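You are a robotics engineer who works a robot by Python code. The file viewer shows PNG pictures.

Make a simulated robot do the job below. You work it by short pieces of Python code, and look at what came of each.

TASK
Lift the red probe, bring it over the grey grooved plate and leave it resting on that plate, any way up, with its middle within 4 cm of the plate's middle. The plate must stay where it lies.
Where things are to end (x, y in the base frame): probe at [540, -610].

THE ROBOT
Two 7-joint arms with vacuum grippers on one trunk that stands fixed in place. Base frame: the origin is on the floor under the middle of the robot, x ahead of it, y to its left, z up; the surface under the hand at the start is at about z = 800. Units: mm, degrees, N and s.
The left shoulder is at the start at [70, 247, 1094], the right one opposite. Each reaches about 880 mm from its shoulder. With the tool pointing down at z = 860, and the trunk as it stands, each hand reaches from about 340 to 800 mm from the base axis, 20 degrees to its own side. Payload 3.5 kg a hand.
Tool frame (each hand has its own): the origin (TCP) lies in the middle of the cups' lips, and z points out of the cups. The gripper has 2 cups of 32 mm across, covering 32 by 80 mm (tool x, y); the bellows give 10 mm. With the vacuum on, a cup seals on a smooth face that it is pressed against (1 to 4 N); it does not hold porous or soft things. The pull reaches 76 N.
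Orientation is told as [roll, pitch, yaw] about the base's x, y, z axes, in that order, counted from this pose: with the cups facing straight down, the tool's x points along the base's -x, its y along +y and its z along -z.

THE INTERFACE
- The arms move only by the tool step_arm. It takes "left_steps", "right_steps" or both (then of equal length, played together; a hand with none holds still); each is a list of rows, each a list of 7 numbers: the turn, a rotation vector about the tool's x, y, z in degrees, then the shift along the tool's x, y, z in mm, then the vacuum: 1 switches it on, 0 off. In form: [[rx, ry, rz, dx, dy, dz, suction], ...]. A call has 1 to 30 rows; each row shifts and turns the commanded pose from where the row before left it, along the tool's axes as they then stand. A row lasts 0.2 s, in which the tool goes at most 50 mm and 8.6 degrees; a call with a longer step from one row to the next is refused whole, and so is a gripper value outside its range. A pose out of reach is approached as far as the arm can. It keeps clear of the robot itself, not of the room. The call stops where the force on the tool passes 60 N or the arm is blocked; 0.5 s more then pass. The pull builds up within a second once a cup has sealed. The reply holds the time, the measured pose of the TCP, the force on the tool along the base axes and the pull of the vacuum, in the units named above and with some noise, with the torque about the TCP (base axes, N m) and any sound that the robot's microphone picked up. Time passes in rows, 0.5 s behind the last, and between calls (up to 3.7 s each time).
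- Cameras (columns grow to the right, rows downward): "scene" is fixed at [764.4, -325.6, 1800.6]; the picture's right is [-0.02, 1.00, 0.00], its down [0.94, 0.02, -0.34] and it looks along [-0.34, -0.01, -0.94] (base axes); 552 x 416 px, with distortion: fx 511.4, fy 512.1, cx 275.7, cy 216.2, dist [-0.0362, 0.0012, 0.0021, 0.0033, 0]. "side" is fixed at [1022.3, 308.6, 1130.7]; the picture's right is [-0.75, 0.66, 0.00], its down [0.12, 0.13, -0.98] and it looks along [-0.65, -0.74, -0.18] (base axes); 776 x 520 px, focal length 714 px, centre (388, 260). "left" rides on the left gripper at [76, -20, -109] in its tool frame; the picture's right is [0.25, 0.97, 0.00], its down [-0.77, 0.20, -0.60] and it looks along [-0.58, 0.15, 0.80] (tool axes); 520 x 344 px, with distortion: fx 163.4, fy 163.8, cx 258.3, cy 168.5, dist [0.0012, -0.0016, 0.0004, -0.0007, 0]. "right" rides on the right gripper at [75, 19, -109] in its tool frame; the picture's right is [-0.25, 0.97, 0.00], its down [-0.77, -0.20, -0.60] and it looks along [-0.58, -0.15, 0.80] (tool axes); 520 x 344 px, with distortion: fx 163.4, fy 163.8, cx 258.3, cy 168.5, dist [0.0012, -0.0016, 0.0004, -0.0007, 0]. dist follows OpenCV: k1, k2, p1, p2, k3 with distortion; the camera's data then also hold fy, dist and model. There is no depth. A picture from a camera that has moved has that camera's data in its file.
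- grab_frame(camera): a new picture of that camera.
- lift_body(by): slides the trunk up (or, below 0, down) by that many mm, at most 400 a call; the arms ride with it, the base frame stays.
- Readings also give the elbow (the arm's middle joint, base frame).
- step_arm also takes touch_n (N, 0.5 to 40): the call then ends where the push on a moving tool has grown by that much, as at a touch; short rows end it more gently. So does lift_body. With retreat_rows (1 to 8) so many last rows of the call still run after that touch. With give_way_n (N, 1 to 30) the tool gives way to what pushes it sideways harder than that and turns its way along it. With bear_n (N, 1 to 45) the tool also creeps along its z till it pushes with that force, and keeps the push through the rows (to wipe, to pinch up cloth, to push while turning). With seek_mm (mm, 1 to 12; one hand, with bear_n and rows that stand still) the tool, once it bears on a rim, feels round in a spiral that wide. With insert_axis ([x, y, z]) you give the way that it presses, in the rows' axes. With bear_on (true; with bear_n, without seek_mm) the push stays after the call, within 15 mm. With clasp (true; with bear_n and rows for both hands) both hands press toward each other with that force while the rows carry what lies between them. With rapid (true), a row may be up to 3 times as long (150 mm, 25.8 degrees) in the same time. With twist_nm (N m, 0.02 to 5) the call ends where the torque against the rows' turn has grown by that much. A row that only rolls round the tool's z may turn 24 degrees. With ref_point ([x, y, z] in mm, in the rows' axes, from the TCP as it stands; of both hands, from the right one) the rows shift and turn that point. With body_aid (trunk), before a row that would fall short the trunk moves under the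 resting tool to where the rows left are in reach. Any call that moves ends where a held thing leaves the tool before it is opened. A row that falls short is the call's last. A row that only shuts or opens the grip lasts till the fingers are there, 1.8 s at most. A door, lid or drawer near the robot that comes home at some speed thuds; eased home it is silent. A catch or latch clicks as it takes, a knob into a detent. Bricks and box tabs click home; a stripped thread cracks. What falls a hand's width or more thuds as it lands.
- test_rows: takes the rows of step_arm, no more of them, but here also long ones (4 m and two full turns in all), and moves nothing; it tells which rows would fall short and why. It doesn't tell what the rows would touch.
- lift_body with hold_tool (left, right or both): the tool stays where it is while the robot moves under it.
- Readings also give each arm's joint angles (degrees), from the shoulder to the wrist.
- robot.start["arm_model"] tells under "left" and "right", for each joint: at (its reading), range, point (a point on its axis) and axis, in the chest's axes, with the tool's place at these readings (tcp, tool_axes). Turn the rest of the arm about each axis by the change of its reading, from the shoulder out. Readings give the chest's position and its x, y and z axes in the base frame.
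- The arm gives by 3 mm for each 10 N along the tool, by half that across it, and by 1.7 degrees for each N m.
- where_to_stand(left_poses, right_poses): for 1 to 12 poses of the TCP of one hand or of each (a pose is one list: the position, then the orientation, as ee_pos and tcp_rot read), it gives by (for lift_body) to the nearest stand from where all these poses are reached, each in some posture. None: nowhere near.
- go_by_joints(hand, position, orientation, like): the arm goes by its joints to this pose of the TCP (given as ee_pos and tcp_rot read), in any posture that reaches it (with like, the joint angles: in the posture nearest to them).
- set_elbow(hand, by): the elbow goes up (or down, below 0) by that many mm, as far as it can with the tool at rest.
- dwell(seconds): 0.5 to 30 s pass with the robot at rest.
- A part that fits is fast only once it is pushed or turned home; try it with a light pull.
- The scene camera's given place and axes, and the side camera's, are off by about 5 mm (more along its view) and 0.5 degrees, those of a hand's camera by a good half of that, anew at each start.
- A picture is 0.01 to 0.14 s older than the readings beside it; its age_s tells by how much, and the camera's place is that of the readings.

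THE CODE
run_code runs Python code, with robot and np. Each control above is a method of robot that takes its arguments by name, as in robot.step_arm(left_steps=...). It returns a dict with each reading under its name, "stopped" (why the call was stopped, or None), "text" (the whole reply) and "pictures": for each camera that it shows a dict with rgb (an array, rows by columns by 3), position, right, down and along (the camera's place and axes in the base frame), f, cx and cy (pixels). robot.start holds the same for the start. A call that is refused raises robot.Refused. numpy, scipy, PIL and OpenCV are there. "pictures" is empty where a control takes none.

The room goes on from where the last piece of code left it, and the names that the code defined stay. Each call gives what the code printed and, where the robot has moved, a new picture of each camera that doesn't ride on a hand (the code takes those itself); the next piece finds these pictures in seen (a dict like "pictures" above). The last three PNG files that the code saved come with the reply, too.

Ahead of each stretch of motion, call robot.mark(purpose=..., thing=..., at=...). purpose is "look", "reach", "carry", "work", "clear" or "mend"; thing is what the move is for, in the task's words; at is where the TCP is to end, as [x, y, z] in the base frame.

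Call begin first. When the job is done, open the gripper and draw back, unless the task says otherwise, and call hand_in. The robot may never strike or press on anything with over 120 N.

Request:
begin()

```text
The code runs in /workdir/runs/start0.
time_s: 0.0
left_ee_pos: [528.3, -1.9, 1050.6]
left_tcp_rot: [0.1, 0.0, 0.1]
left_contact_force: [-0.6, 0.6, 1.0]
left_torque: [-0.03, 0.02, -0.01]
left_pull: 0.0
left_joint angles: [141.6, -5.6, 47.3, 83.7, 46.3, -55.9, 1.6]
left_elbow: [305.1, 191.1, 1358.3]
right_ee_pos: [384.5, -506.0, 1133.6]
right_tcp_rot: [-0.2, 0.0, 0.1]
right_contact_force: [0.0, -0.3, -1.0]
right_torque: [0.0, 0.01, -0.03]
right_pull: 0.1
right_joint angles: [162.3, -1.4, -56.4, 104.5, -34.4, -62.3, -23.7]
right_elbow: [196.8, -263.2, 1428.4]
trunk travel left (down, up): [-590.0, 250.0]
chest position: [-0.0, -0.7, 1094.2]
chest axes: [[1.0, 0.0002, -0.0001], [-0.0002, 1.0, 0.0002], [0.0001, -0.0002, 1.0]]
at 0 s; pictures: scene, side
```

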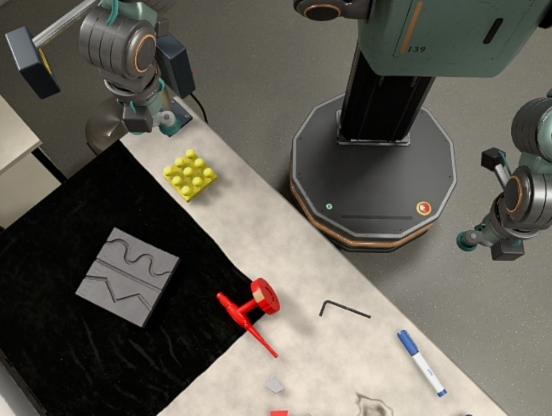

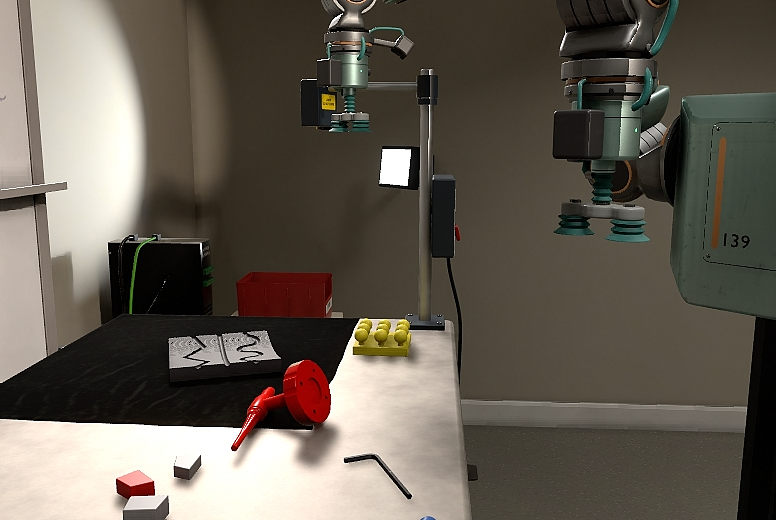

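```python
from PIL import Image
import cv2
print(robot.start.keys())
P={}
for c in ['scene','side','left','right']:
    r=robot.grab_frame(camera=c)
    P[c]=r['pictures'][c]
    print(c,{k:v for k,v in P[c].items() if k!='rgb'})
def crop(p,box,s,name):
    im=Image.fromarray(np.asarray(p['rgb']).astype(np.uint8)).crop(box)
    im=im.resize((im.width*s,im.height*s),Image.BICUBIC); im.save(name)
crop(P['scene'],(200,260,300,370),9,'a.png')
crop(P['side'],(215,345,345,465),8,'b.png')
crop(P['right'],(0,0,520,344),2,'c.png')
print(robot.start['arm_model'])
```

```text
dict_keys(['stopped', 'text', 'time_s', 'left_ee_pos', 'left_tcp_rot', 'left_contact_force', 'left_torque', 'left_pull', 'left_joint angles', 'left_elbow', 'right_ee_pos', 'right_tcp_rot', 'right_contact_force', 'right_torque', 'right_pull', 'right_joint angles', 'right_elbow', 'trunk travel left (down, up)', 'chest position', 'chest axes', 'pictures', 'arm_model'])
scene {'position': array([ 764.4, -325.6, 1800.6]), 'right': array([-0.0197,  0.9998,  0.    ]), 'down': array([ 0.9418,  0.0185, -0.3356]), 'along': array([-0.3355, -0.0066, -0.942 ]), 'f': 511.4, 'cx': 275.7, 'cy': 216.2, 'fy': 512.1, 'dist': array([-0.0362,  0.0012,  0.0021,  0.0033,  0.    ]), 'model': 'radial', 'age_s': 0.089}
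side {'position': array([1022.3,  308.6, 1130.7]), 'right': array([-0.7516,  0.6597,  0.    ]), 'down': array([ 0.1175,  0.1339, -0.984 ]), 'along': array([-0.6491, -0.7395, -0.1781]), 'f': 714.3, 'cx': 388.0, 'cy': 260.0, 'age_s': 0.07}
left {'position': array([ 453.3,  -21. , 1159.7]), 'right': array([-0.2522,  0.9677,  0.0026]), 'down': array([0.7712, 0.1993, 0.6046]), 'along': array([ 0.5845,  0.1545, -0.7966]), 'f': 163.4, 'cx': 258.3, 'cy': 168.5, 'fy': 163.8, 'dist': array([ 0.0012, -0.0016,  0.0004, -0.0007,  0.    ]), 'model': 'radial', 'age_s': 0.041}
right {'position': array([ 308.5, -486. , 1242.4]), 'right': array([ 0.2547,  0.967 , -0.0035]), 'down': array([ 0.7716, -0.201 ,  0.6036]), 'along': array([ 0.5829, -0.1565, -0.7973]), 'f': 163.4, 'cx': 258.3, 'cy': 168.5, 'fy': 163.8, 'dist': array([ 0.0012, -0.0016,  0.0004, -0.0007,  0.    ]), 'model': 'radial', 'age_s': 0.042}
{'left': {'at': [141.57, -5.56, 47.33, 83.65, 46.27, -55.87, 1.59], 'range': [[-66.0, 170.0], [-23.0, 147.0], [-147.0, 147.0], [2.0, 144.0], [-84.0, 84.0], [-115.0, 115.0], [-172.0, 172.0]], 'point': [[69.9, 174.4, 0.1], [69.9, 246.9, 0.0], [136.1, 236.5, 83.6], [305.9, 189.5, 263.8], [464.7, 0.1, 190.2], [529.0, -1.7, 146.6], [529.0, -1.7, 91.6]], 'axis': [[0.0, -1.0, 0.0002], [-0.7835, 0.0001, 0.6214], [-0.6185, 0.0968, -0.7798], [0.6169, 0.6745, -0.4055], [0.5609, -0.0153, 0.8278], [-0.0275, -0.9996, 0.0001], [0.0, 0.0001, 1.0]], 'slides': [False, False, False, False, False, False, False], 'tcp': [529.0, -1.7, -43.4], 'tool_axes': [[-1.0, -0.0003, 0.0], [-0.0003, 1.0, -0.0001], [0.0, -0.0001, -1.0]]}, 'right': {'at': [162.35, -1.43, -56.38, 104.53, -34.4, -62.26, -23.71], 'range': [[-66.0, 170.0], [-23.0, 147.0], [-147.0, 147.0], [2.0, 144.0], [-84.0, 84.0], [-115.0, 115.0], [-172.0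, 172.0]], 'point': [[69.9, -174.0, 0.1], [69.9, -246.5, 0.1], [102.3, -243.9, 102.2], [194.7, -263.5, 335.9], [320.9, -477.2, 265.5], [383.8, -504.9, 229.4], [383.7, -505.1, 174.4]], 'axis': [[0.0, -1.0, 0.0002], [0.953, 0.0, -0.3031], [0.303, 0.0251, 0.9527], [0.7894, 0.5535, -0.2656], [-0.4272, 0.1845, -0.8851], [-0.4022, -0.9155, 0.0033], [-0.0012, -0.003, -1.0]], 'slides': [False, False, False, False, False, False, False], 'tcp': [383.5, -505.5, 39.4], 'tool_axes': [[-1.0, 0.0002, 0.0012], [0.0002, 1.0, -0.003], [-0.0012, -0.003, -1.0]]}}
at 0 s; pictures: a.png, b.png, c.png
```

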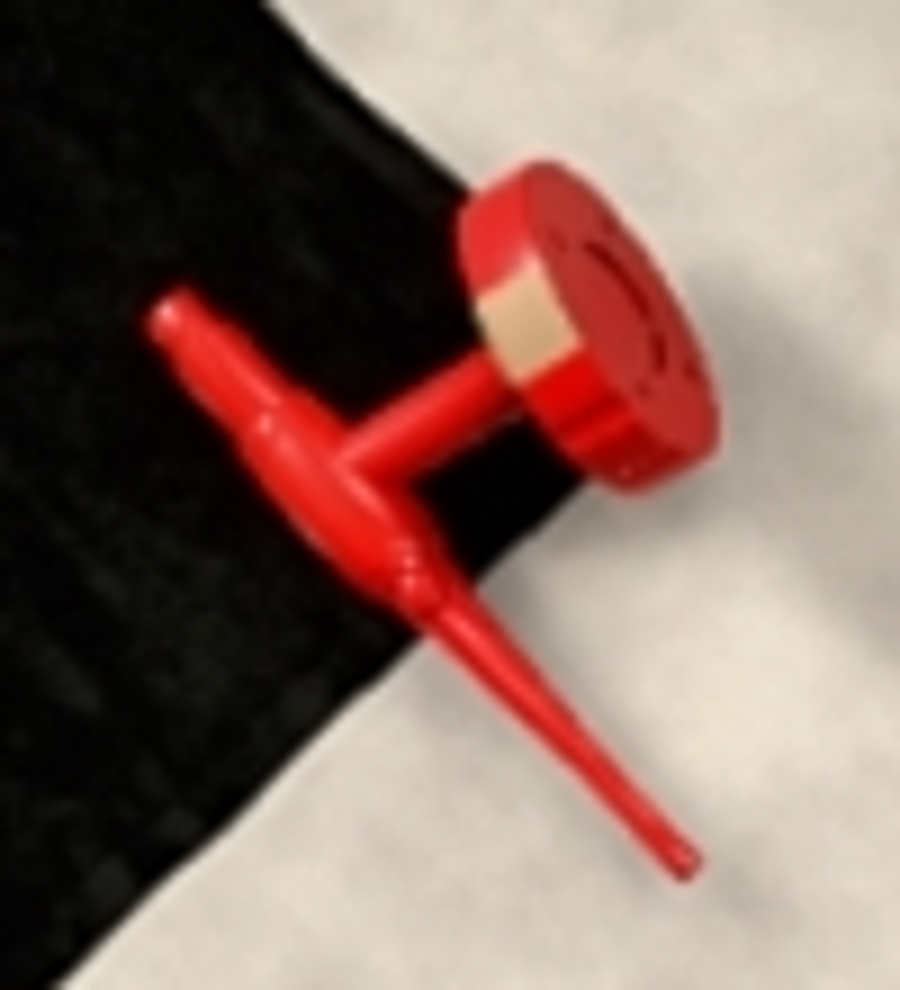

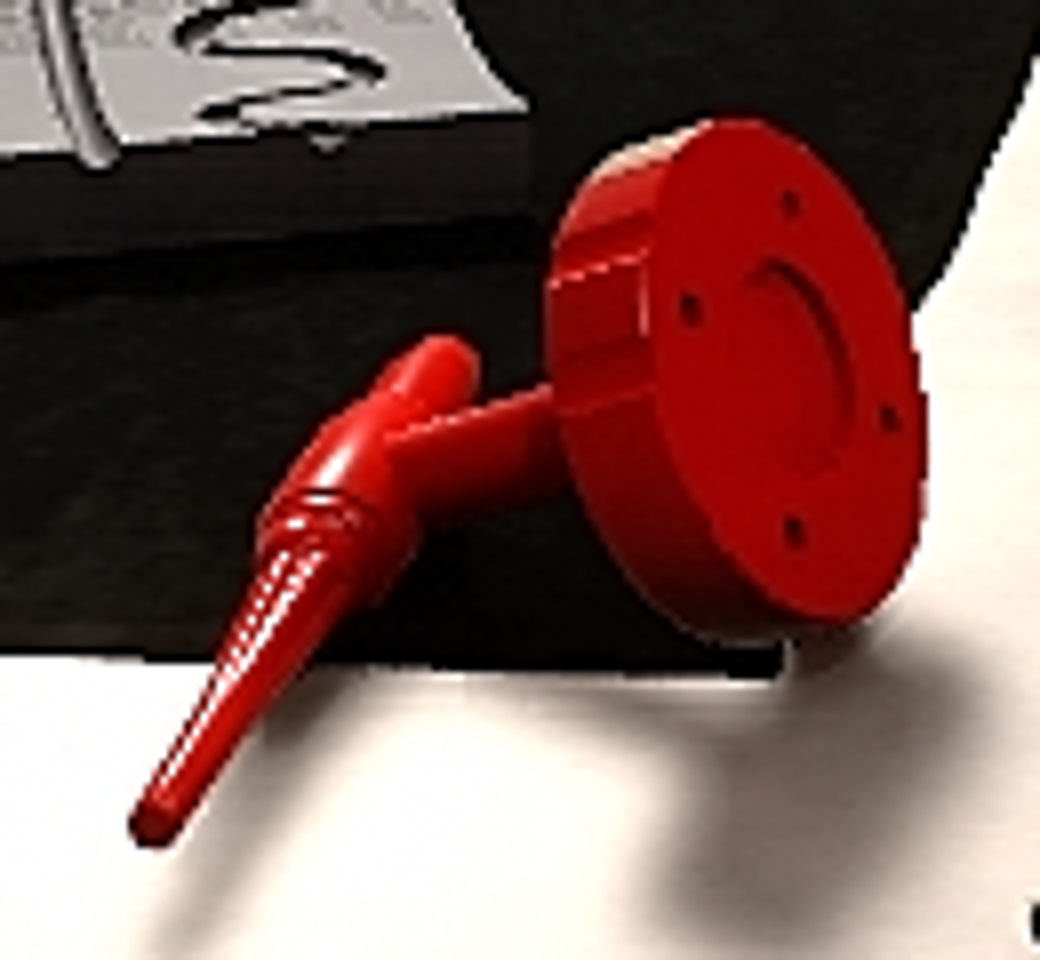

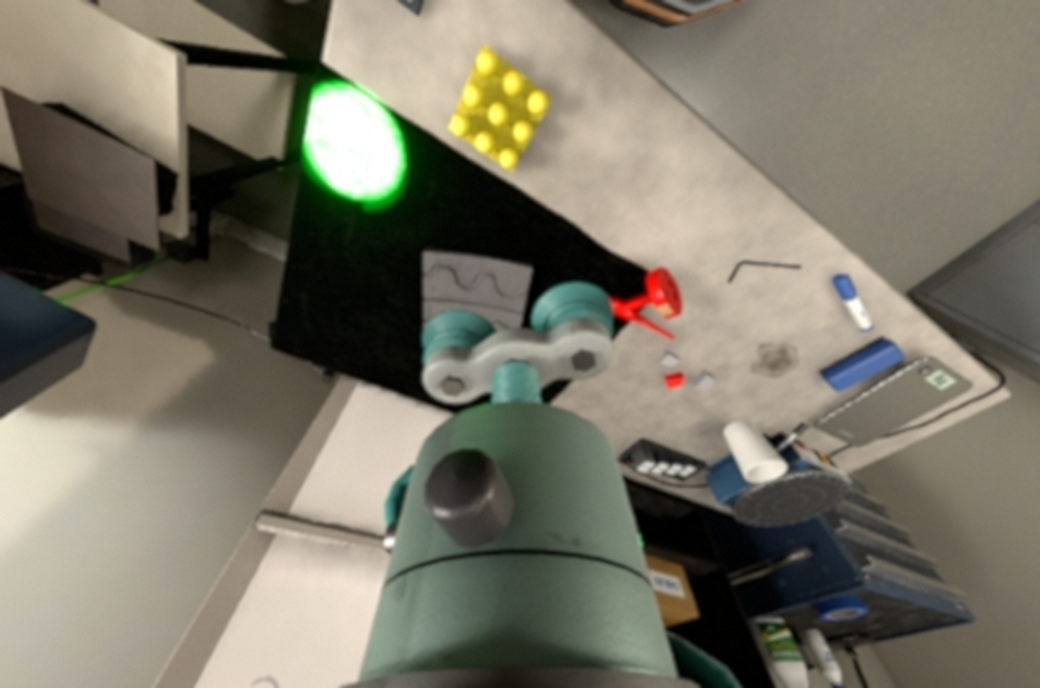

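```python
def avg(c,n=8):
    fr=[robot.grab_frame(camera=c)['pictures'][c] for i in range(n)]
    p=dict(fr[-1]); p['rgb']=np.mean([np.asarray(f['rgb'],float) for f in fr],0)
    for k in ['position','right','down','along']:
        p[k]=np.mean([f[k] for f in fr],0)
    return p
A={c:avg(c) for c in ['scene','side','left','right']}
crop(A['scene'],(65,215,195,340),8,'a.png')
crop(A['side'],(155,315,300,395),8,'b.png')
crop(A['left'],(0,0,520,344),2,'c.png')
print(robot.grab_frame(camera='side')['text'])
```

```text
taken
at 0 s; pictures: a.png, b.png, c.png
```

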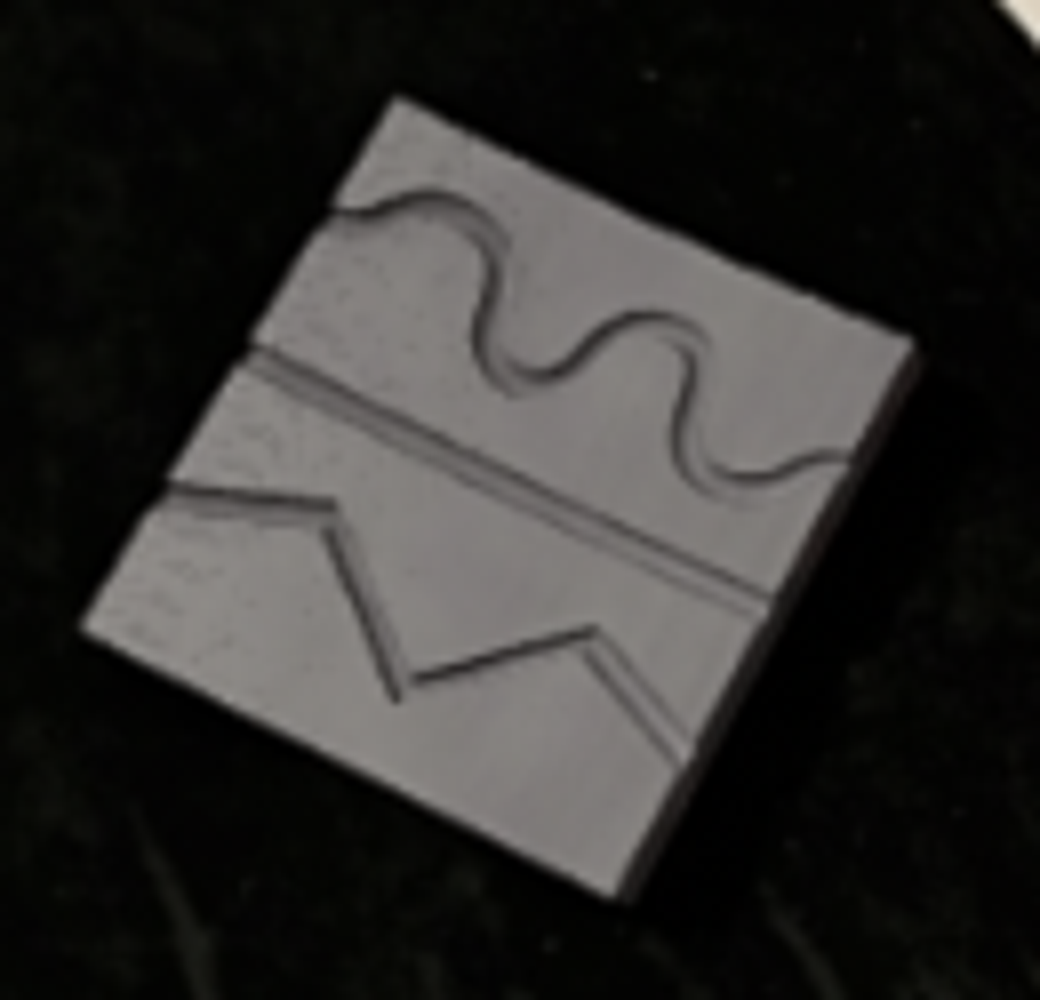

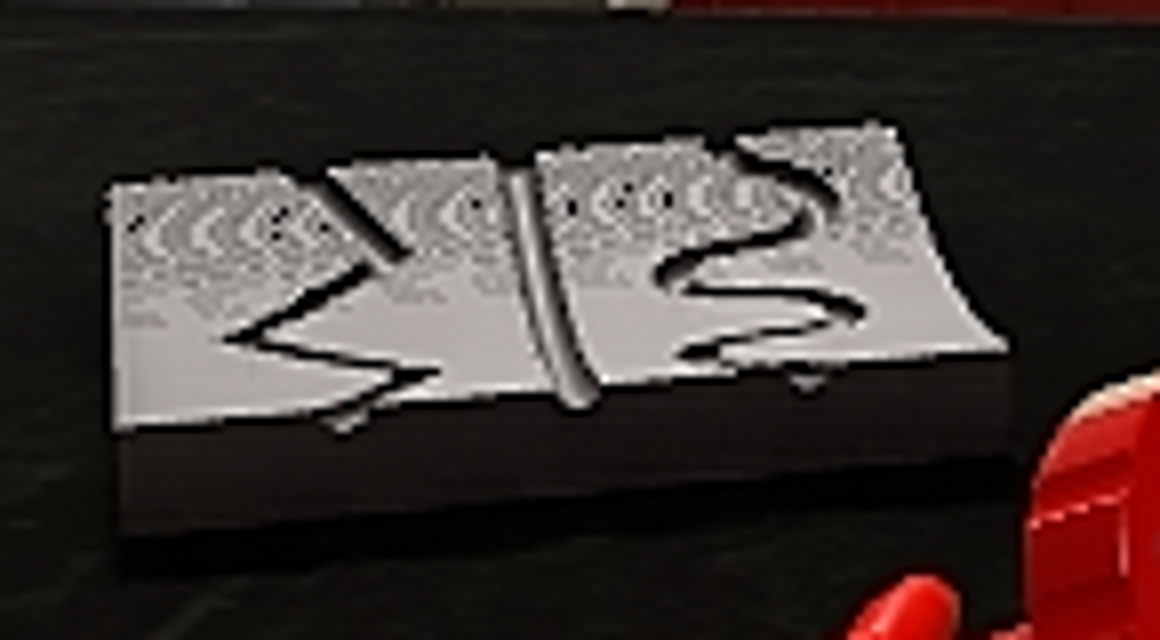

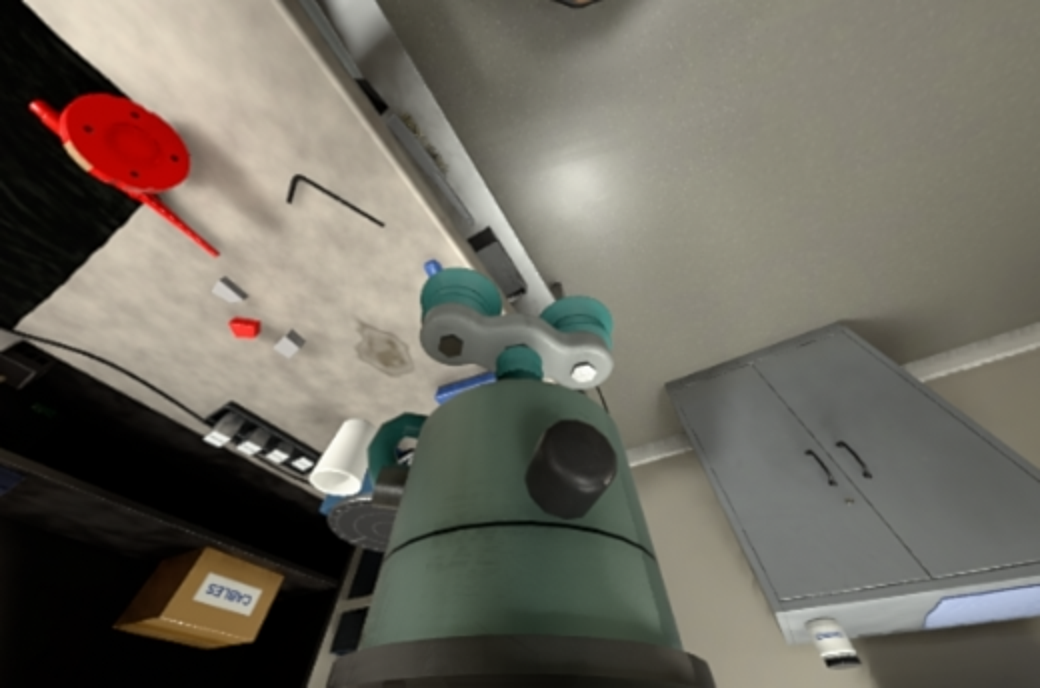

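```python
def KD(p):
    K=np.array([[p['f'],0,p['cx']],[0,p.get('fy',p['f']),p['cy']],[0,0,1.]])
    D=np.array(p.get('dist',np.zeros(5)),float)
    return K,D
def RM(p):
    M=np.array([p['right'],p['down'],p['along']],float)
    U,_,Vt=np.linalg.svd(M); return U@Vt
def ray(p,uv):
    K,D=KD(p)
    x=cv2.undistortPoints(np.array([[uv]],float),K,D)[0,0]
    d=RM(p).T@np.array([x[0],x[1],1]); return np.array(p['position'],float),d/np.linalg.norm(d)
def proj(p,X):
    K,D=KD(p); X=np.atleast_2d(X).astype(float)
    Xc=(X-np.array(p['position']))@RM(p).T
    return cv2.projectPoints(Xc,np.zeros(3),np.zeros(3),K,D)[0][:,0]
def tri(obs):
    M=np.zeros((3,3));b=np.zeros(3)
    for p,uv in obs:
        o,d=ray(p,uv);Q=np.eye(3)-np.outer(d,d);M+=Q;b+=Q@o
    X=np.linalg.solve(M,b)
    return X,[np.round(proj(p,X)[0]-uv,1) for p,uv in obs]
def onz(p,uv,z):
    o,d=ray(p,uv);return o+d*(z-o[2])/d[2]
def px(o,s,u,v): return np.array([o[0]+u/s-0.5,o[1]+v/s-0.5])
np.set_printoptions(precision=2,suppress=True)
sc=lambda u,v:px((65,215),8,u,v); sd=lambda u,v:px((155,315),8,u,v)
for n,a,b in [('far wavy',(397,92),(893,124)),('near wavy',(917,340),(1008,349)),('near zig',(614,898),(113,430)),('far zig',(78,628),(108,187))]:
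    print(n,*tri([(A['scene'],sc(*a)),(A['side'],sd(*b))]))
sc2=lambda u,v:px((200,260),9,u,v); sd2=lambda u,v:px((215,345),8,u,v); h2=lambda u,v:px((0,0),2,u,v)
print('tip',*tri([(A['scene'],sc2(688,868)),(A['side'],sd2(152,826))]))
print('tip',*tri([(A['scene'],sc2(688,868)),(A['side'],sd2(152,826)),(A['left'],h2(217,254)),(A['right'],h2(673,336))]))
print('tail',*tri([(A['scene'],sc2(163,305)),(A['side'],sd2(448,360))]))
crop(A['left'],(5,35,125,140),9,'a.png')
crop(A['scene'],(240,270,290,322),20,'b.png')
crop(A['side'],(275,352,340,432),13,'c.png')
```

```text
far wavy [ 437.2  -661.65  813.32] [array([ 0.9, -1.4]), array([-2.1,  0.4])]
near wavy [ 499.87 -522.18  813.65] [array([ 0.9, -1.5]), array([-2.4,  0.4])]
near zig [ 638.46 -583.87  814.34] [array([ 0.9, -1.7]), array([-2.8,  0.3])]
far zig [ 576.35 -723.37  813.78] [array([ 1. , -1.8]), array([-2.6,  0.2])]
tip [ 685.6  -325.19  804.5 ] [array([ 0.9, -1.8]), array([-3.7,  0.6])]
tip [ 686.93 -321.14  804.11] [array([ 3., -1.]), array([-2.9,  2.6]), array([-3.2,  0.5]), array([-0.5, -0.7])]
tail [ 568.81 -441.21  806.65] [array([ 1.2, -2.1]), array([-3.7,  0.7])]
at 0 s; pictures: a.png, b.png, c.png
```

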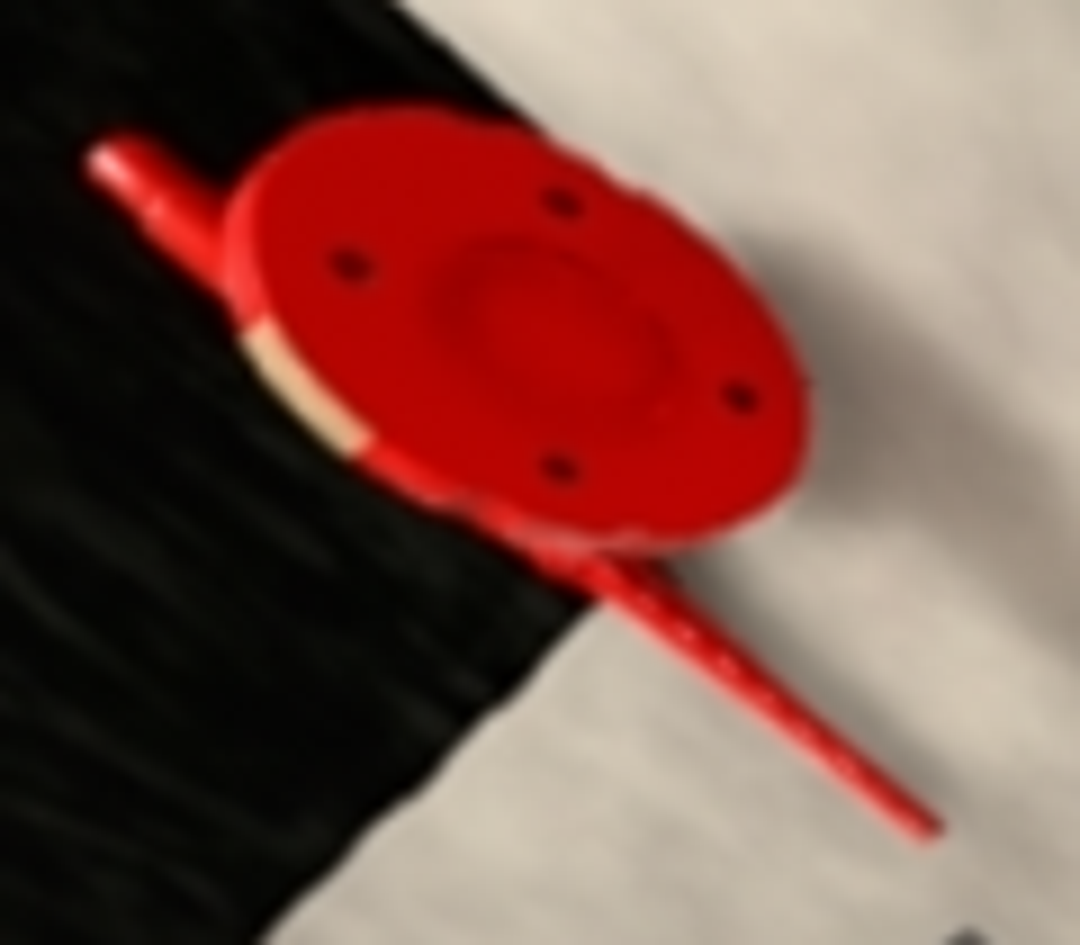

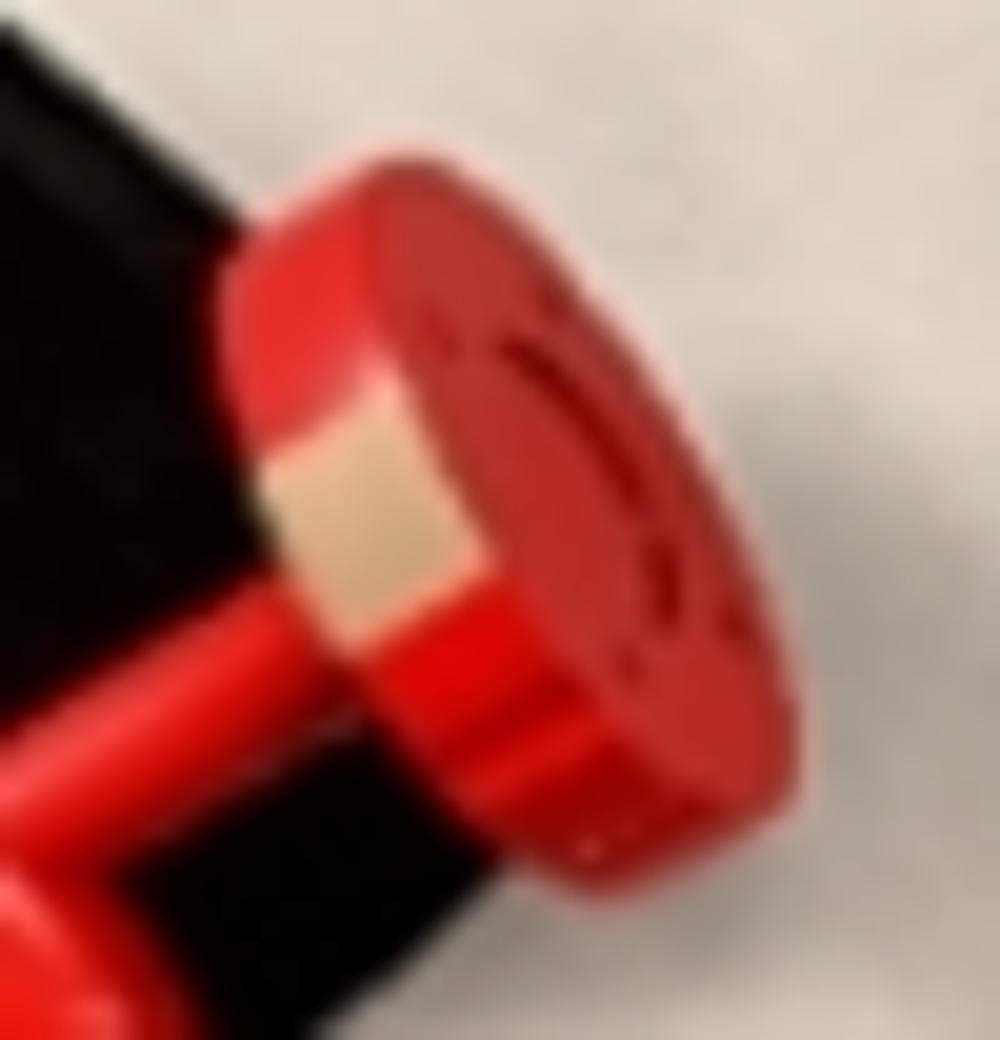

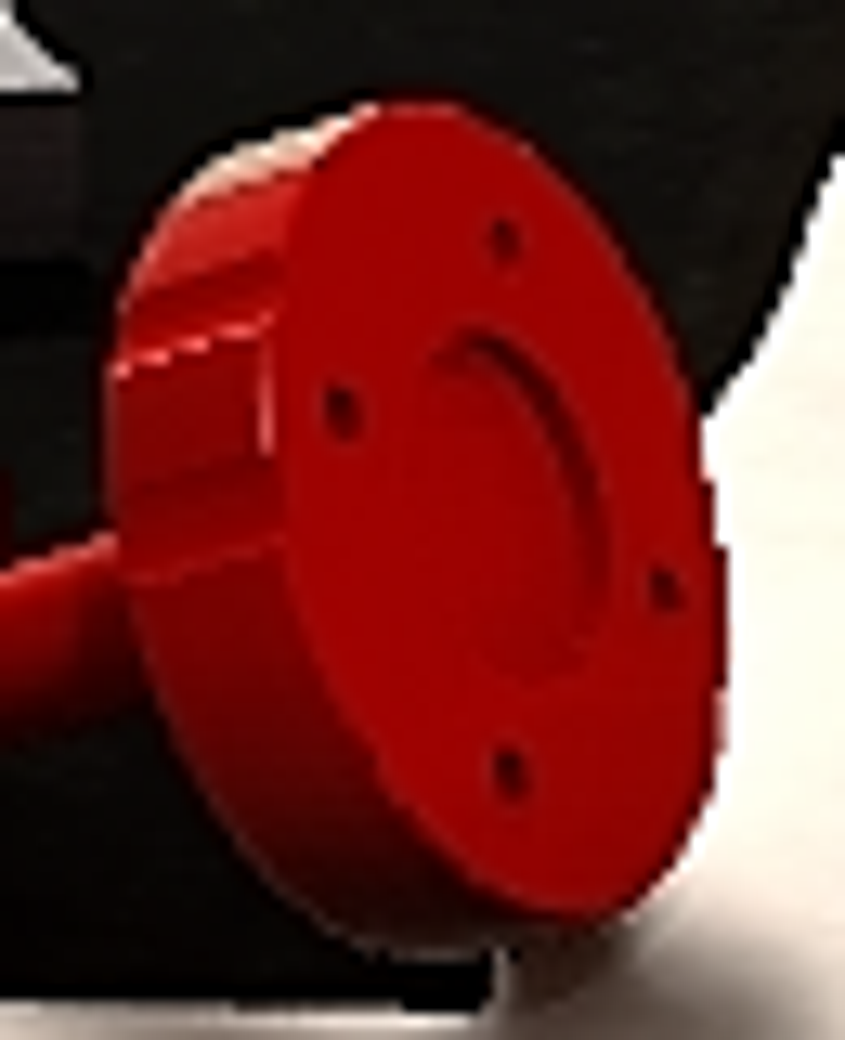

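```python
crop(A['scene'],(150,130,460,416),3,'a.png')
crop(A['side'],(100,300,460,520),3,'b.png')
im=Image.new('RGB',(1200,1000))
def cr(p,box,s):
    i=Image.fromarray(np.asarray(p['rgb']).astype(np.uint8)).crop(box); return i.resize((i.width*s,i.height*s),Image.BICUBIC)
im.paste(cr(A['side'],(545,190,665,250),10),(0,0))
im.paste(cr(A['side'],(320,100,380,140),10),(0,600))
im.paste(cr(A['scene'],(445,218,505,258),10),(600,600))
im.save('c.png')
```

```text
at 0 s; pictures: a.png, b.png, c.png
```

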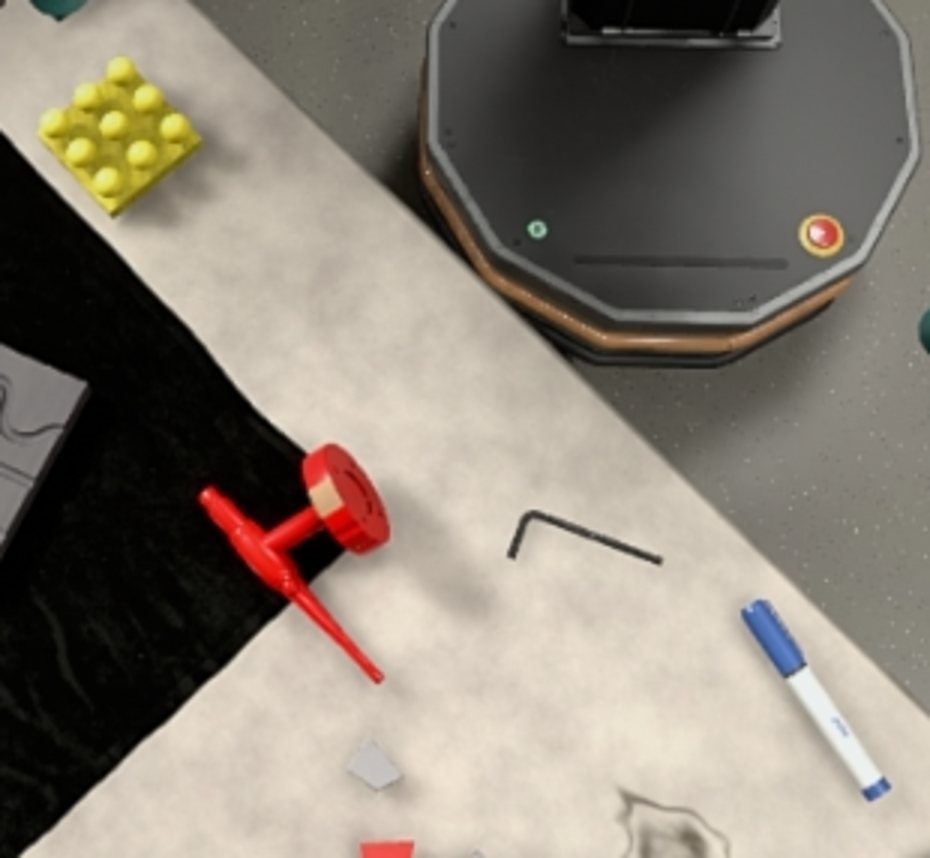

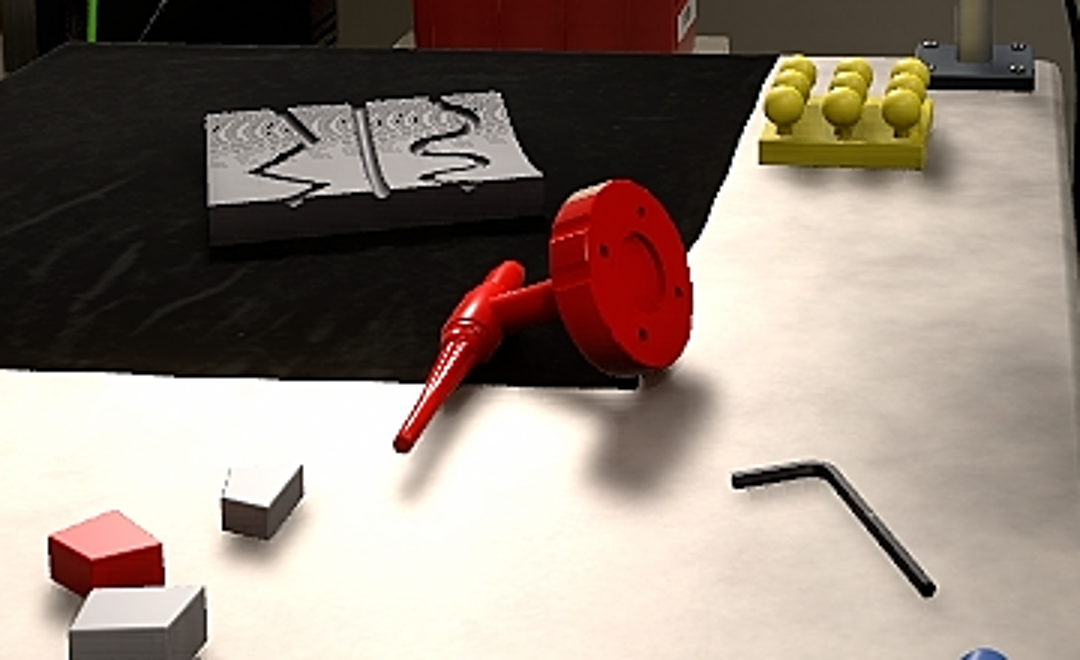

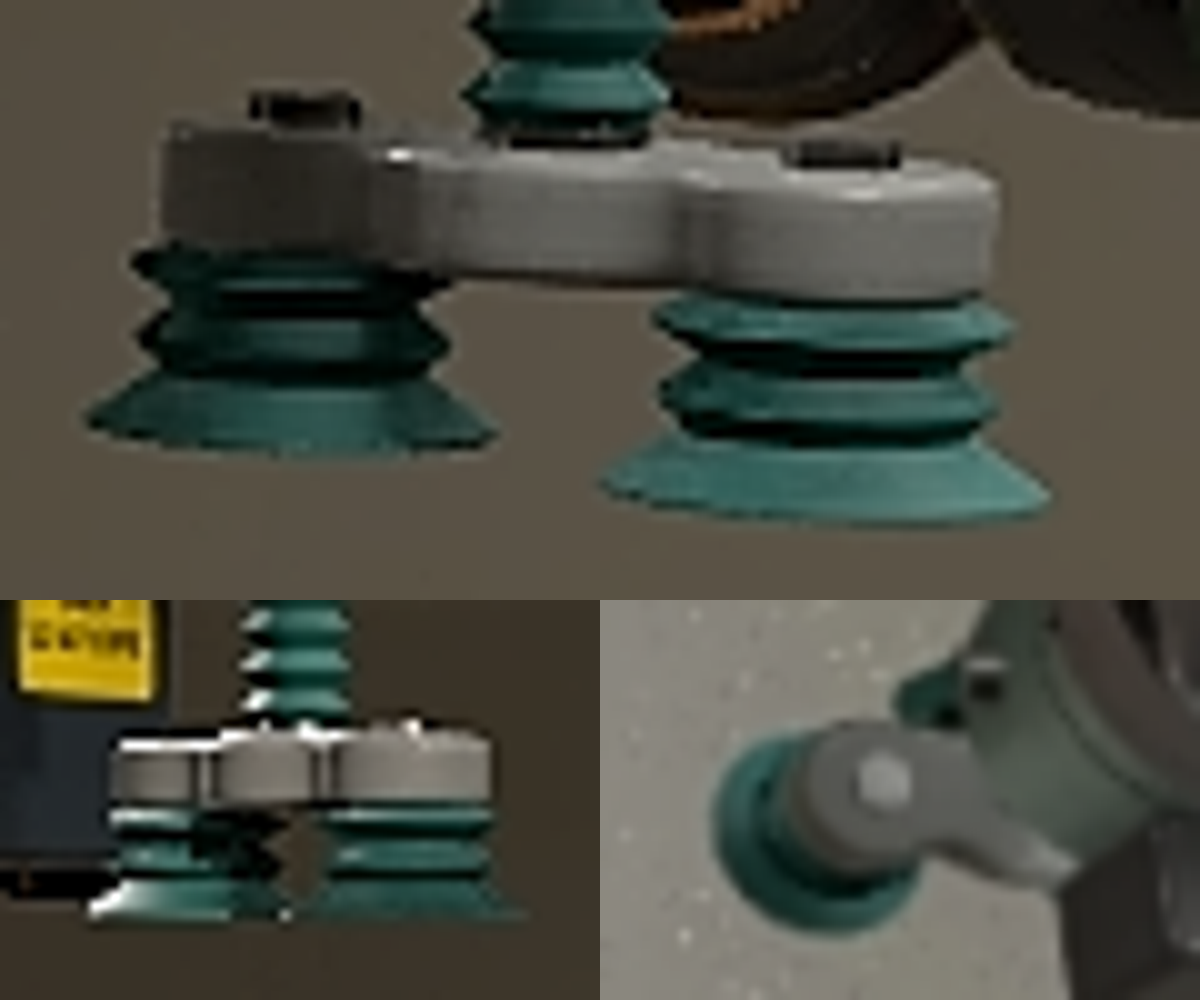

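```python
from scipy.optimize import least_squares
from scipy.spatial.transform import Rotation as Rot
S3=lambda u,v:px((150,130),3,u,v); D3=lambda u,v:px((100,300),3,u,v)
L9=lambda u,v:px((5,35),9,u,v); S20=lambda u,v:px((240,270),20,u,v); D13=lambda u,v:px((275,352),13,u,v)
LM={
'p1':{'scene':sc(397,92),'side':sd(893,124),'right':h2(422,250)},
'p2':{'scene':sc(917,340),'side':sd(1008,349),'right':h2(533,265)},
'p3':{'scene':sc(614,898),'side':sd(113,430)},
'p4':{'scene':sc(78,628),'side':sd(108,187)},
'tip':{'scene':sc2(688,868),'side':sd2(152,826),'left':L9(933,832),'right':h2(673,336)},
'h1':{'scene':S20(440,337),'side':D13(505,238),'left':L9(351,266)},
'h2':{'scene':S20(628,665),'side':D13(341,410),'left':L9(560,468)},
'h3':{'scene':S20(735,622),'side':D13(511,771),'left':L9(741,397)},
'h4':{'scene':S20(548,303),'side':D13(665,590),'left':L9(561,203)},
'k1':{'scene':S3(512,557),'side':D3(735,481),'left':h2(290,202),'right':h2(730,282)},
'k2':{'scene':S3(662,561),'side':D3(929,591),'left':h2(384,225),'right':h2(801,267)},
'y1':{'scene':S3(107,182),'side':D3(784,104),'right':h2(507,159)},
'y2':{'scene':S3(141,154),'side':D3(842,106),'right':h2(522,131)},
'y3':{'scene':S3(174,127),'side':D3(901,107),'right':h2(538,102)},
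}
KN=[('side',[528.7,-26,1050.7],px((545,190),10,290,428)),('side',[528.7,22,1050.7],px((545,190),10,824,490)),
('side',[384,-529.8,1133.6],px((320,100),10,188,312)),('side',[384,-481.8,1133.6],px((320,100),10,418,314)),
('scene',[528.7,-26,1050.7],px((445,218),10,218,233))]
cams=['scene','side','left','right']; names=list(LM)
def adj(p,d):
    q=dict(p);M=Rot.from_rotvec(np.radians(d[3:])).as_matrix()@RM(p)
    q['position']=np.array(p['position'])+RM(p).T@d[:3];q['right'],q['down'],q['along']=M;return q
def res(x):
    C={c:adj(A[c],x[6*i:6*i+6]) for i,c in enumerate(cams)};X=x[24:].reshape(-1,3);r=[]
    for n,Xn in zip(names,X):
        for c,uv in LM[n].items(): r+=list((proj(C[c],Xn)[0]-uv)/0.4)
    for c,Xn,uv in KN: r+=list((proj(C[c],Xn)[0]-uv)/0.6)
    for i,c in enumerate(cams):
        s=1 if i<2 else 0.55
        r+=list(x[6*i:6*i+3]/(s*np.array([3.5,3.5,6])))+list(x[6*i+3:6*i+6]/(0.4*s))
    return np.array(r)
x0=np.r_[np.zeros(24),np.concatenate([tri([(A[c],uv) for c,uv in LM[n].items()])[0] for n in names])]
s=least_squares(res,x0);print(s.cost,len(s.fun));print(s.x[:24].reshape(4,6))
DC={c:s.x[6*i:6*i+6] for i,c in enumerate(cams)}
C={c:adj(A[c],DC[c]) for c in cams}
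X=dict(zip(names,s.x[24:].reshape(-1,3)))
sg=np.sqrt(np.diag(np.linalg.inv(s.jac.T@s.jac)))[24:].reshape(-1,3)
for n,g in zip(names,sg): print(n,X[n],g)
H=np.array([X['h%d'%i] for i in range(1,5)]);Fc=H.mean(0);Fn=np.linalg.svd(H-Fc)[2][2];Fn*=np.sign(Fn[2])
print(Fc,Fn,np.linalg.norm(H-Fc,axis=1),np.degrees(np.arcsin(Fn[2])),np.degrees(np.arctan2(Fn[1],Fn[0])))
print('plate',np.mean([X['p%d'%i] for i in range(1,5)],0))
print(s.fun)
```

```text
20.85551628541431 120
[[ 4.04 -0.66 -4.53 -0.13 -0.36  0.1 ]
 [-1.77  2.27 -2.89 -0.26 -0.    0.31]
 [-1.02  3.09 -2.86  0.13  0.15  0.19]
 [ 1.18 -0.91 -4.97 -0.05 -0.19 -0.01]]
p1 [ 439.67 -653.    818.07] [1.6  2.18 1.47]
p2 [ 501.73 -513.74  817.79] [1.35 1.72 1.31]
p3 [ 640.17 -574.79  817.7 ] [1.37 2.04 1.61]
p4 [ 578.25 -713.87  817.38] [1.6  2.53 1.75]
tip [ 687.43 -316.19  808.66] [1.15 1.3  1.32]
h1 [ 565.08 -345.8   858.16] [1.06 1.26 1.07]
h2 [ 595.   -327.77  853.98] [1.05 1.22 1.1 ]
h3 [ 584.9  -317.58  821.66] [1.1  1.23 1.17]
h4 [ 554.9  -336.07  825.35] [1.11 1.27 1.15]
k1 [ 608.13 -231.53  801.34] [1.11 1.08 1.19]
k2 [ 608.42 -134.27  800.94] [1.12 0.93 1.17]
y1 [ 361.08 -510.54  827.76] [1.55 1.67 1.31]
y2 [ 339.99 -488.53  827.63] [1.57 1.6  1.31]
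y3 [ 319.4  -466.51  828.18] [1.59 1.53 1.32]
[ 574.97 -331.8   839.79] [-0.44  0.81  0.39] [25.12 24.88 25.09 25.09] 22.663086669990868 118.68322380581495
plate [ 539.95 -613.85  817.73]
[-1.14  0.51  0.62 -0.09  0.96 -0.33 -0.65  0.34  1.47  0.44 -0.45  2.1
  0.01 -0.02 -0.01  0.    0.13 -0.27 -0.24  0.02  0.28 -0.   -0.03 -0.07
  0.24 -0.58 -0.38  0.88  0.27 -0.61 -0.25  0.2  -0.13  0.21 -0.04 -0.26
  0.02  0.11 -0.07  0.24  0.17 -0.16 -0.04  0.14 -0.2   0.12  0.47 -0.19
 -0.25  0.17 -0.22 -0.07 -0.1   0.18 -0.07  0.08 -0.28 -0.01  0.49 -0.43
 -0.55 -0.17  0.01 -0.13  0.61  0.65 -0.17 -0.46  0.2  -0.27 -1.35 -0.11
  0.73 -1.31  0.2   0.24 -0.03 -0.11 -0.2  -0.15  0.55  0.42  0.08 -0.2
 -0.6  -0.07  0.3  -0.3  -0.18  0.3   1.79 -0.19 -1.83 -0.53  0.5   0.37
  1.15 -0.19 -0.75 -0.32 -0.89  0.25 -0.51  0.65 -0.48 -0.66 -0.01  0.77
 -0.53  1.6  -0.87  0.59  0.69  0.87  0.61 -0.47 -1.51 -0.22 -0.84 -0.03]
at 0 s; pictures: none, as the robot has not moved
```

```python
eu=np.cross([0,0,1],Fn);eu/=np.linalg.norm(eu);ev=np.cross(Fn,eu)
print(eu,ev)
def rect(p,c,eu,ev,R=50,s=5):
    g=(np.arange(2*R*s)+.5)/s-R;U,V=np.meshgrid(g,-g)
    uv=proj(p,c+U.reshape(-1,1)*eu+V.reshape(-1,1)*ev).reshape(len(g),len(g),2).astype(np.float32)
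    im=cv2.remap(np.asarray(p['rgb'],np.float32),uv[...,0],uv[...,1],cv2.INTER_CUBIC).clip(0,255).astype(np.uint8)
    for r in (16,40):
        for a in np.radians(np.arange(0,360,10)): cv2.circle(im,(int(R*s+r*s*np.cos(a)),int(R*s+r*s*np.sin(a))),1,(0,255,255),-1)
    return im
Image.fromarray(np.hstack([rect(C[c],Fc,eu,ev) for c in ['side','left','scene']])).save('a.png')
for n,a,b in [('z1',(332,512),(392,262)),('z2',(403,692),(235,340)),('z3',(592,637),(428,375)),('g0',(252,352),(517,165)),('g1',(765,610),(577,398))]:
    print(n,*tri([(C['scene'],sc(*a)),(C['side'],sd(*b))]))
# edge p1-p2 in side view against its vertical plane
e=X['p2']-X['p1'];e/=np.linalg.norm(e);nn=np.cross(e,[0,0,1])
for uv in [(893,124),(908,170),(922,215),(940,260),(965,303),(1008,349)]:
    o,d=ray(C['side'],sd(*uv));Q=o+d*((X['p1']-o)@nn)/(d@nn);print(Q,(Q-X['p1'])@e)
print('tail',*tri([(C['scene'],sc2(163,303)),(C['side'],sd2(448,362)),(C['left'],L9(108,155))]))
print('junction',*tri([(C['scene'],sc2(330,492)),(C['side'],sd2(362,478))]))
crop(A['right'],(195,110,365,200),6,'b.png')
```

```text
[-0.88 -0.48  0.  ] [ 0.18 -0.34  0.92]
z1 [ 546.89 -657.73  809.33] [array([-0.1,  0.2]), array([ 0.3, -0. ])]
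z2 [ 590.49 -634.36  808.59] [array([ 0. , -0.1]), array([-0.1,  0. ])]
z3 [ 575.99 -588.6   810.28] [array([ 0.1, -0.2]), array([-0.3,  0. ])]
g0 [ 508.13 -680.98  816.08] [array([-0.1,  0.2]), array([ 0.3, -0. ])]
g1 [ 569.67 -545.43  815.61] [array([ 0., -0.]), array([-0.,  0.])]
[ 438.41 -655.84  817.17] -3.105377969691027
[ 447.07 -636.4   813.47] 18.18069837036791
[ 454.86 -618.91  809.69] 37.33856504947293
[ 464.72 -596.8   807.67] 61.54583958252551
[ 478.   -566.99  808.94] 94.17991716458864
[ 499.47 -518.82  816.33] 146.90147750048425
tail [ 571.18 -432.35  811.39] [array([0.3, 0.1]), array([-0.7, -0.3]), array([ 0. , -0.5])]
junction [ 610.3  -394.02  812.93] [array([ 0.3, -0.6]), array([-1. ,  0.2])]
at 0 s; pictures: a.png, b.png
```

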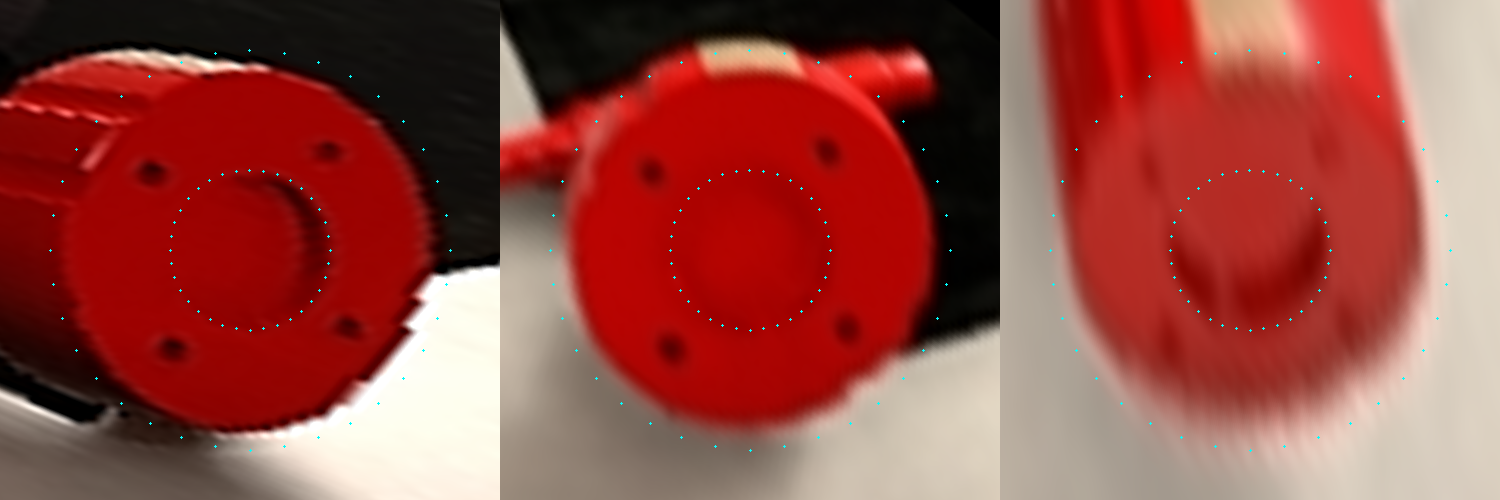

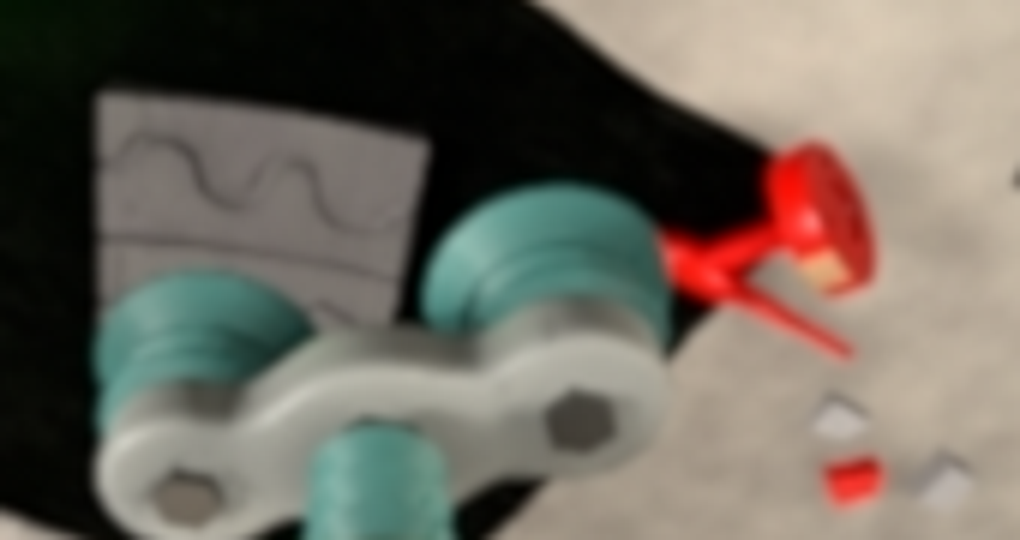

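```python
print('box',*tri([(C['scene'],np.array([32,62.])),(C['side'],np.array([318,102.]))]))
print('ctrl',*tri([(C['scene'],np.array([175,65.])),(C['side'],np.array([444,215.]))]))
print('polebase',onz(C['side'],(425,320),803))
pb=onz(C['side'],(425,320),803)
for z in (1100,1200,1250): print(z,proj(C['side'],[pb[0],pb[1],z]),proj(C['scene'],[pb[0],pb[1],z]))
R0=np.diag([-1.,1,-1])
def Rof(rpy): return Rot.from_euler('xyz',rpy,degrees=True).as_matrix()@R0
def rpy(R): return Rot.from_matrix(R@R0.T).as_euler('xyz',degrees=True)
def rows(p,R,poses,vac):
    out=[]
    for i,(q,Q) in enumerate(poses):
        v=vac[i] if hasattr(vac,'__len__') else vac
        out.append([float(a) for a in np.r_[Rot.from_matrix(R.T@Q).as_rotvec(degrees=True),R.T@(q-p)]]+[v]);p,R=q,Q
    return out
def slerp(Ra,Rb,t): return Ra@Rot.from_rotvec(t*Rot.from_matrix(Ra.T@Rb).as_rotvec()).as_matrix()
Rg=np.column_stack([eu,-ev,-Fn]);pg=Fc+24*ev
print(np.linalg.det(Rg),pg,rpy(Rg))
ps=np.array([384,-505.8,1133.6]);Rs=Rof([-0.18,0.03,0.05])
pre=pg+35*Fn
N=13
def ease(N):
    w=np.ones(N);w[0]=w[-1]=.4;w[1]=w[-2]=.8;return np.cumsum(w)/w.sum()
mid=pre+np.array([-30,10,70])
poses=[((1-t)**2*ps+2*t*(1-t)*(0.5*(ps+pre)+np.array([0,40,25]))+t*t*pre,slerp(Rs,Rg,t)) for t in ease(N)]
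r1=rows(ps,Rs,poses,0);print(np.array(r1))
print(robot.test_rows(right_steps=r1+[[0,0,0,0,0,45,0]])['text'])
for yaw in (0,21):
    Z=Rot.from_euler('z',yaw,degrees=True).as_matrix()
    pp=np.array([540,-612,0])+Z@(pg-np.array([605,-365,0]))+[0,0,10]
    print(yaw,pp,robot.where_to_stand(right_poses=[list(pg)+list(rpy(Rg)),list(pp)+list(rpy(Z@Rg))])['text'])
    print(robot.test_rows(right_steps=rows(ps,Rs,poses+[(pg,Rg),(pg+[0,0,60],Rg),(pp+[0,0,50],Z@Rg),(pp,Z@Rg)],0))['text'])
```

```text
box [ 307.88 -686.85 1181.32] [array([-0.2,  0.3]), array([ 0.3, -0.1])]
ctrl [ 175.59 -518.37  996.82] [array([ 0.1, -0.1]), array([-0.1,  0. ])]
polebase [ 160.87 -574.54  803.  ]
1100 [[427.49 151.5 ]] [[132.92  20.65]]
1200 [[428.37  91.52]] [[116.75 -24.15]]
1250 [[428.82  60.87]] [[107.23 -50.62]]
1.0 [ 579.41 -339.92  861.93] [-67.34   0.    28.68]
[[  2.31  -0.59  -0.88  -6.32   9.54   7.33   0.  ]
 [  4.61  -1.18  -1.77 -12.79  18.89  14.42   0.  ]
 [  5.76  -1.48  -2.21 -16.29  23.49  17.24   0.  ]
 [  5.76  -1.48  -2.21 -16.65  23.46  16.27   0.  ]
 [  5.76  -1.48  -2.21 -16.97  23.44  15.42   0.  ]
 [  5.76  -1.48  -2.21 -17.24  23.44  14.65   0.  ]
 [  5.76  -1.48  -2.21 -17.47  23.49  13.97   0.  ]
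 [  5.76  -1.48  -2.21 -17.66  23.61  13.33   0.  ]
 [  5.76  -1.48  -2.21 -17.82  23.81  12.73   0.  ]
 [  5.76  -1.48  -2.21 -17.96  24.09  12.13   0.  ]
 [  5.76  -1.48  -2.21 -18.09  24.45  11.51   0.  ]
 [  4.61  -1.18  -1.77 -14.61  19.92   8.57   0.  ]
 [  2.31  -0.59  -0.88  -7.39  10.11   3.94   0.  ]]
right hand would fall short: row 6 (row 6: the arm would meet the robot's body; short by 32.0 mm and 6.0 degrees; another posture of the arm reaches the last pose; with body_aid the robot looks for a place from which the rows are in reach)
0 [ 514.41 -586.92  871.93] by: 0.0
right hand would fall short: row 6 (row 6: the arm would meet the robot's body; short by 32.0 mm and 6.0 degrees; another posture of the arm reaches the last pose; with body_aid the robot looks for a place from which the rows are in reach)
21 [ 507.12 -597.75  871.93] by: 0.0
right hand would fall short: row 6 (row 6: the arm would meet the robot's body; short by 32.0 mm and 6.0 degrees; another posture of the arm reaches the last pose; with body_aid the robot looks for a place from which the rows are in reach)
at 0 s; pictures: scene, side
```

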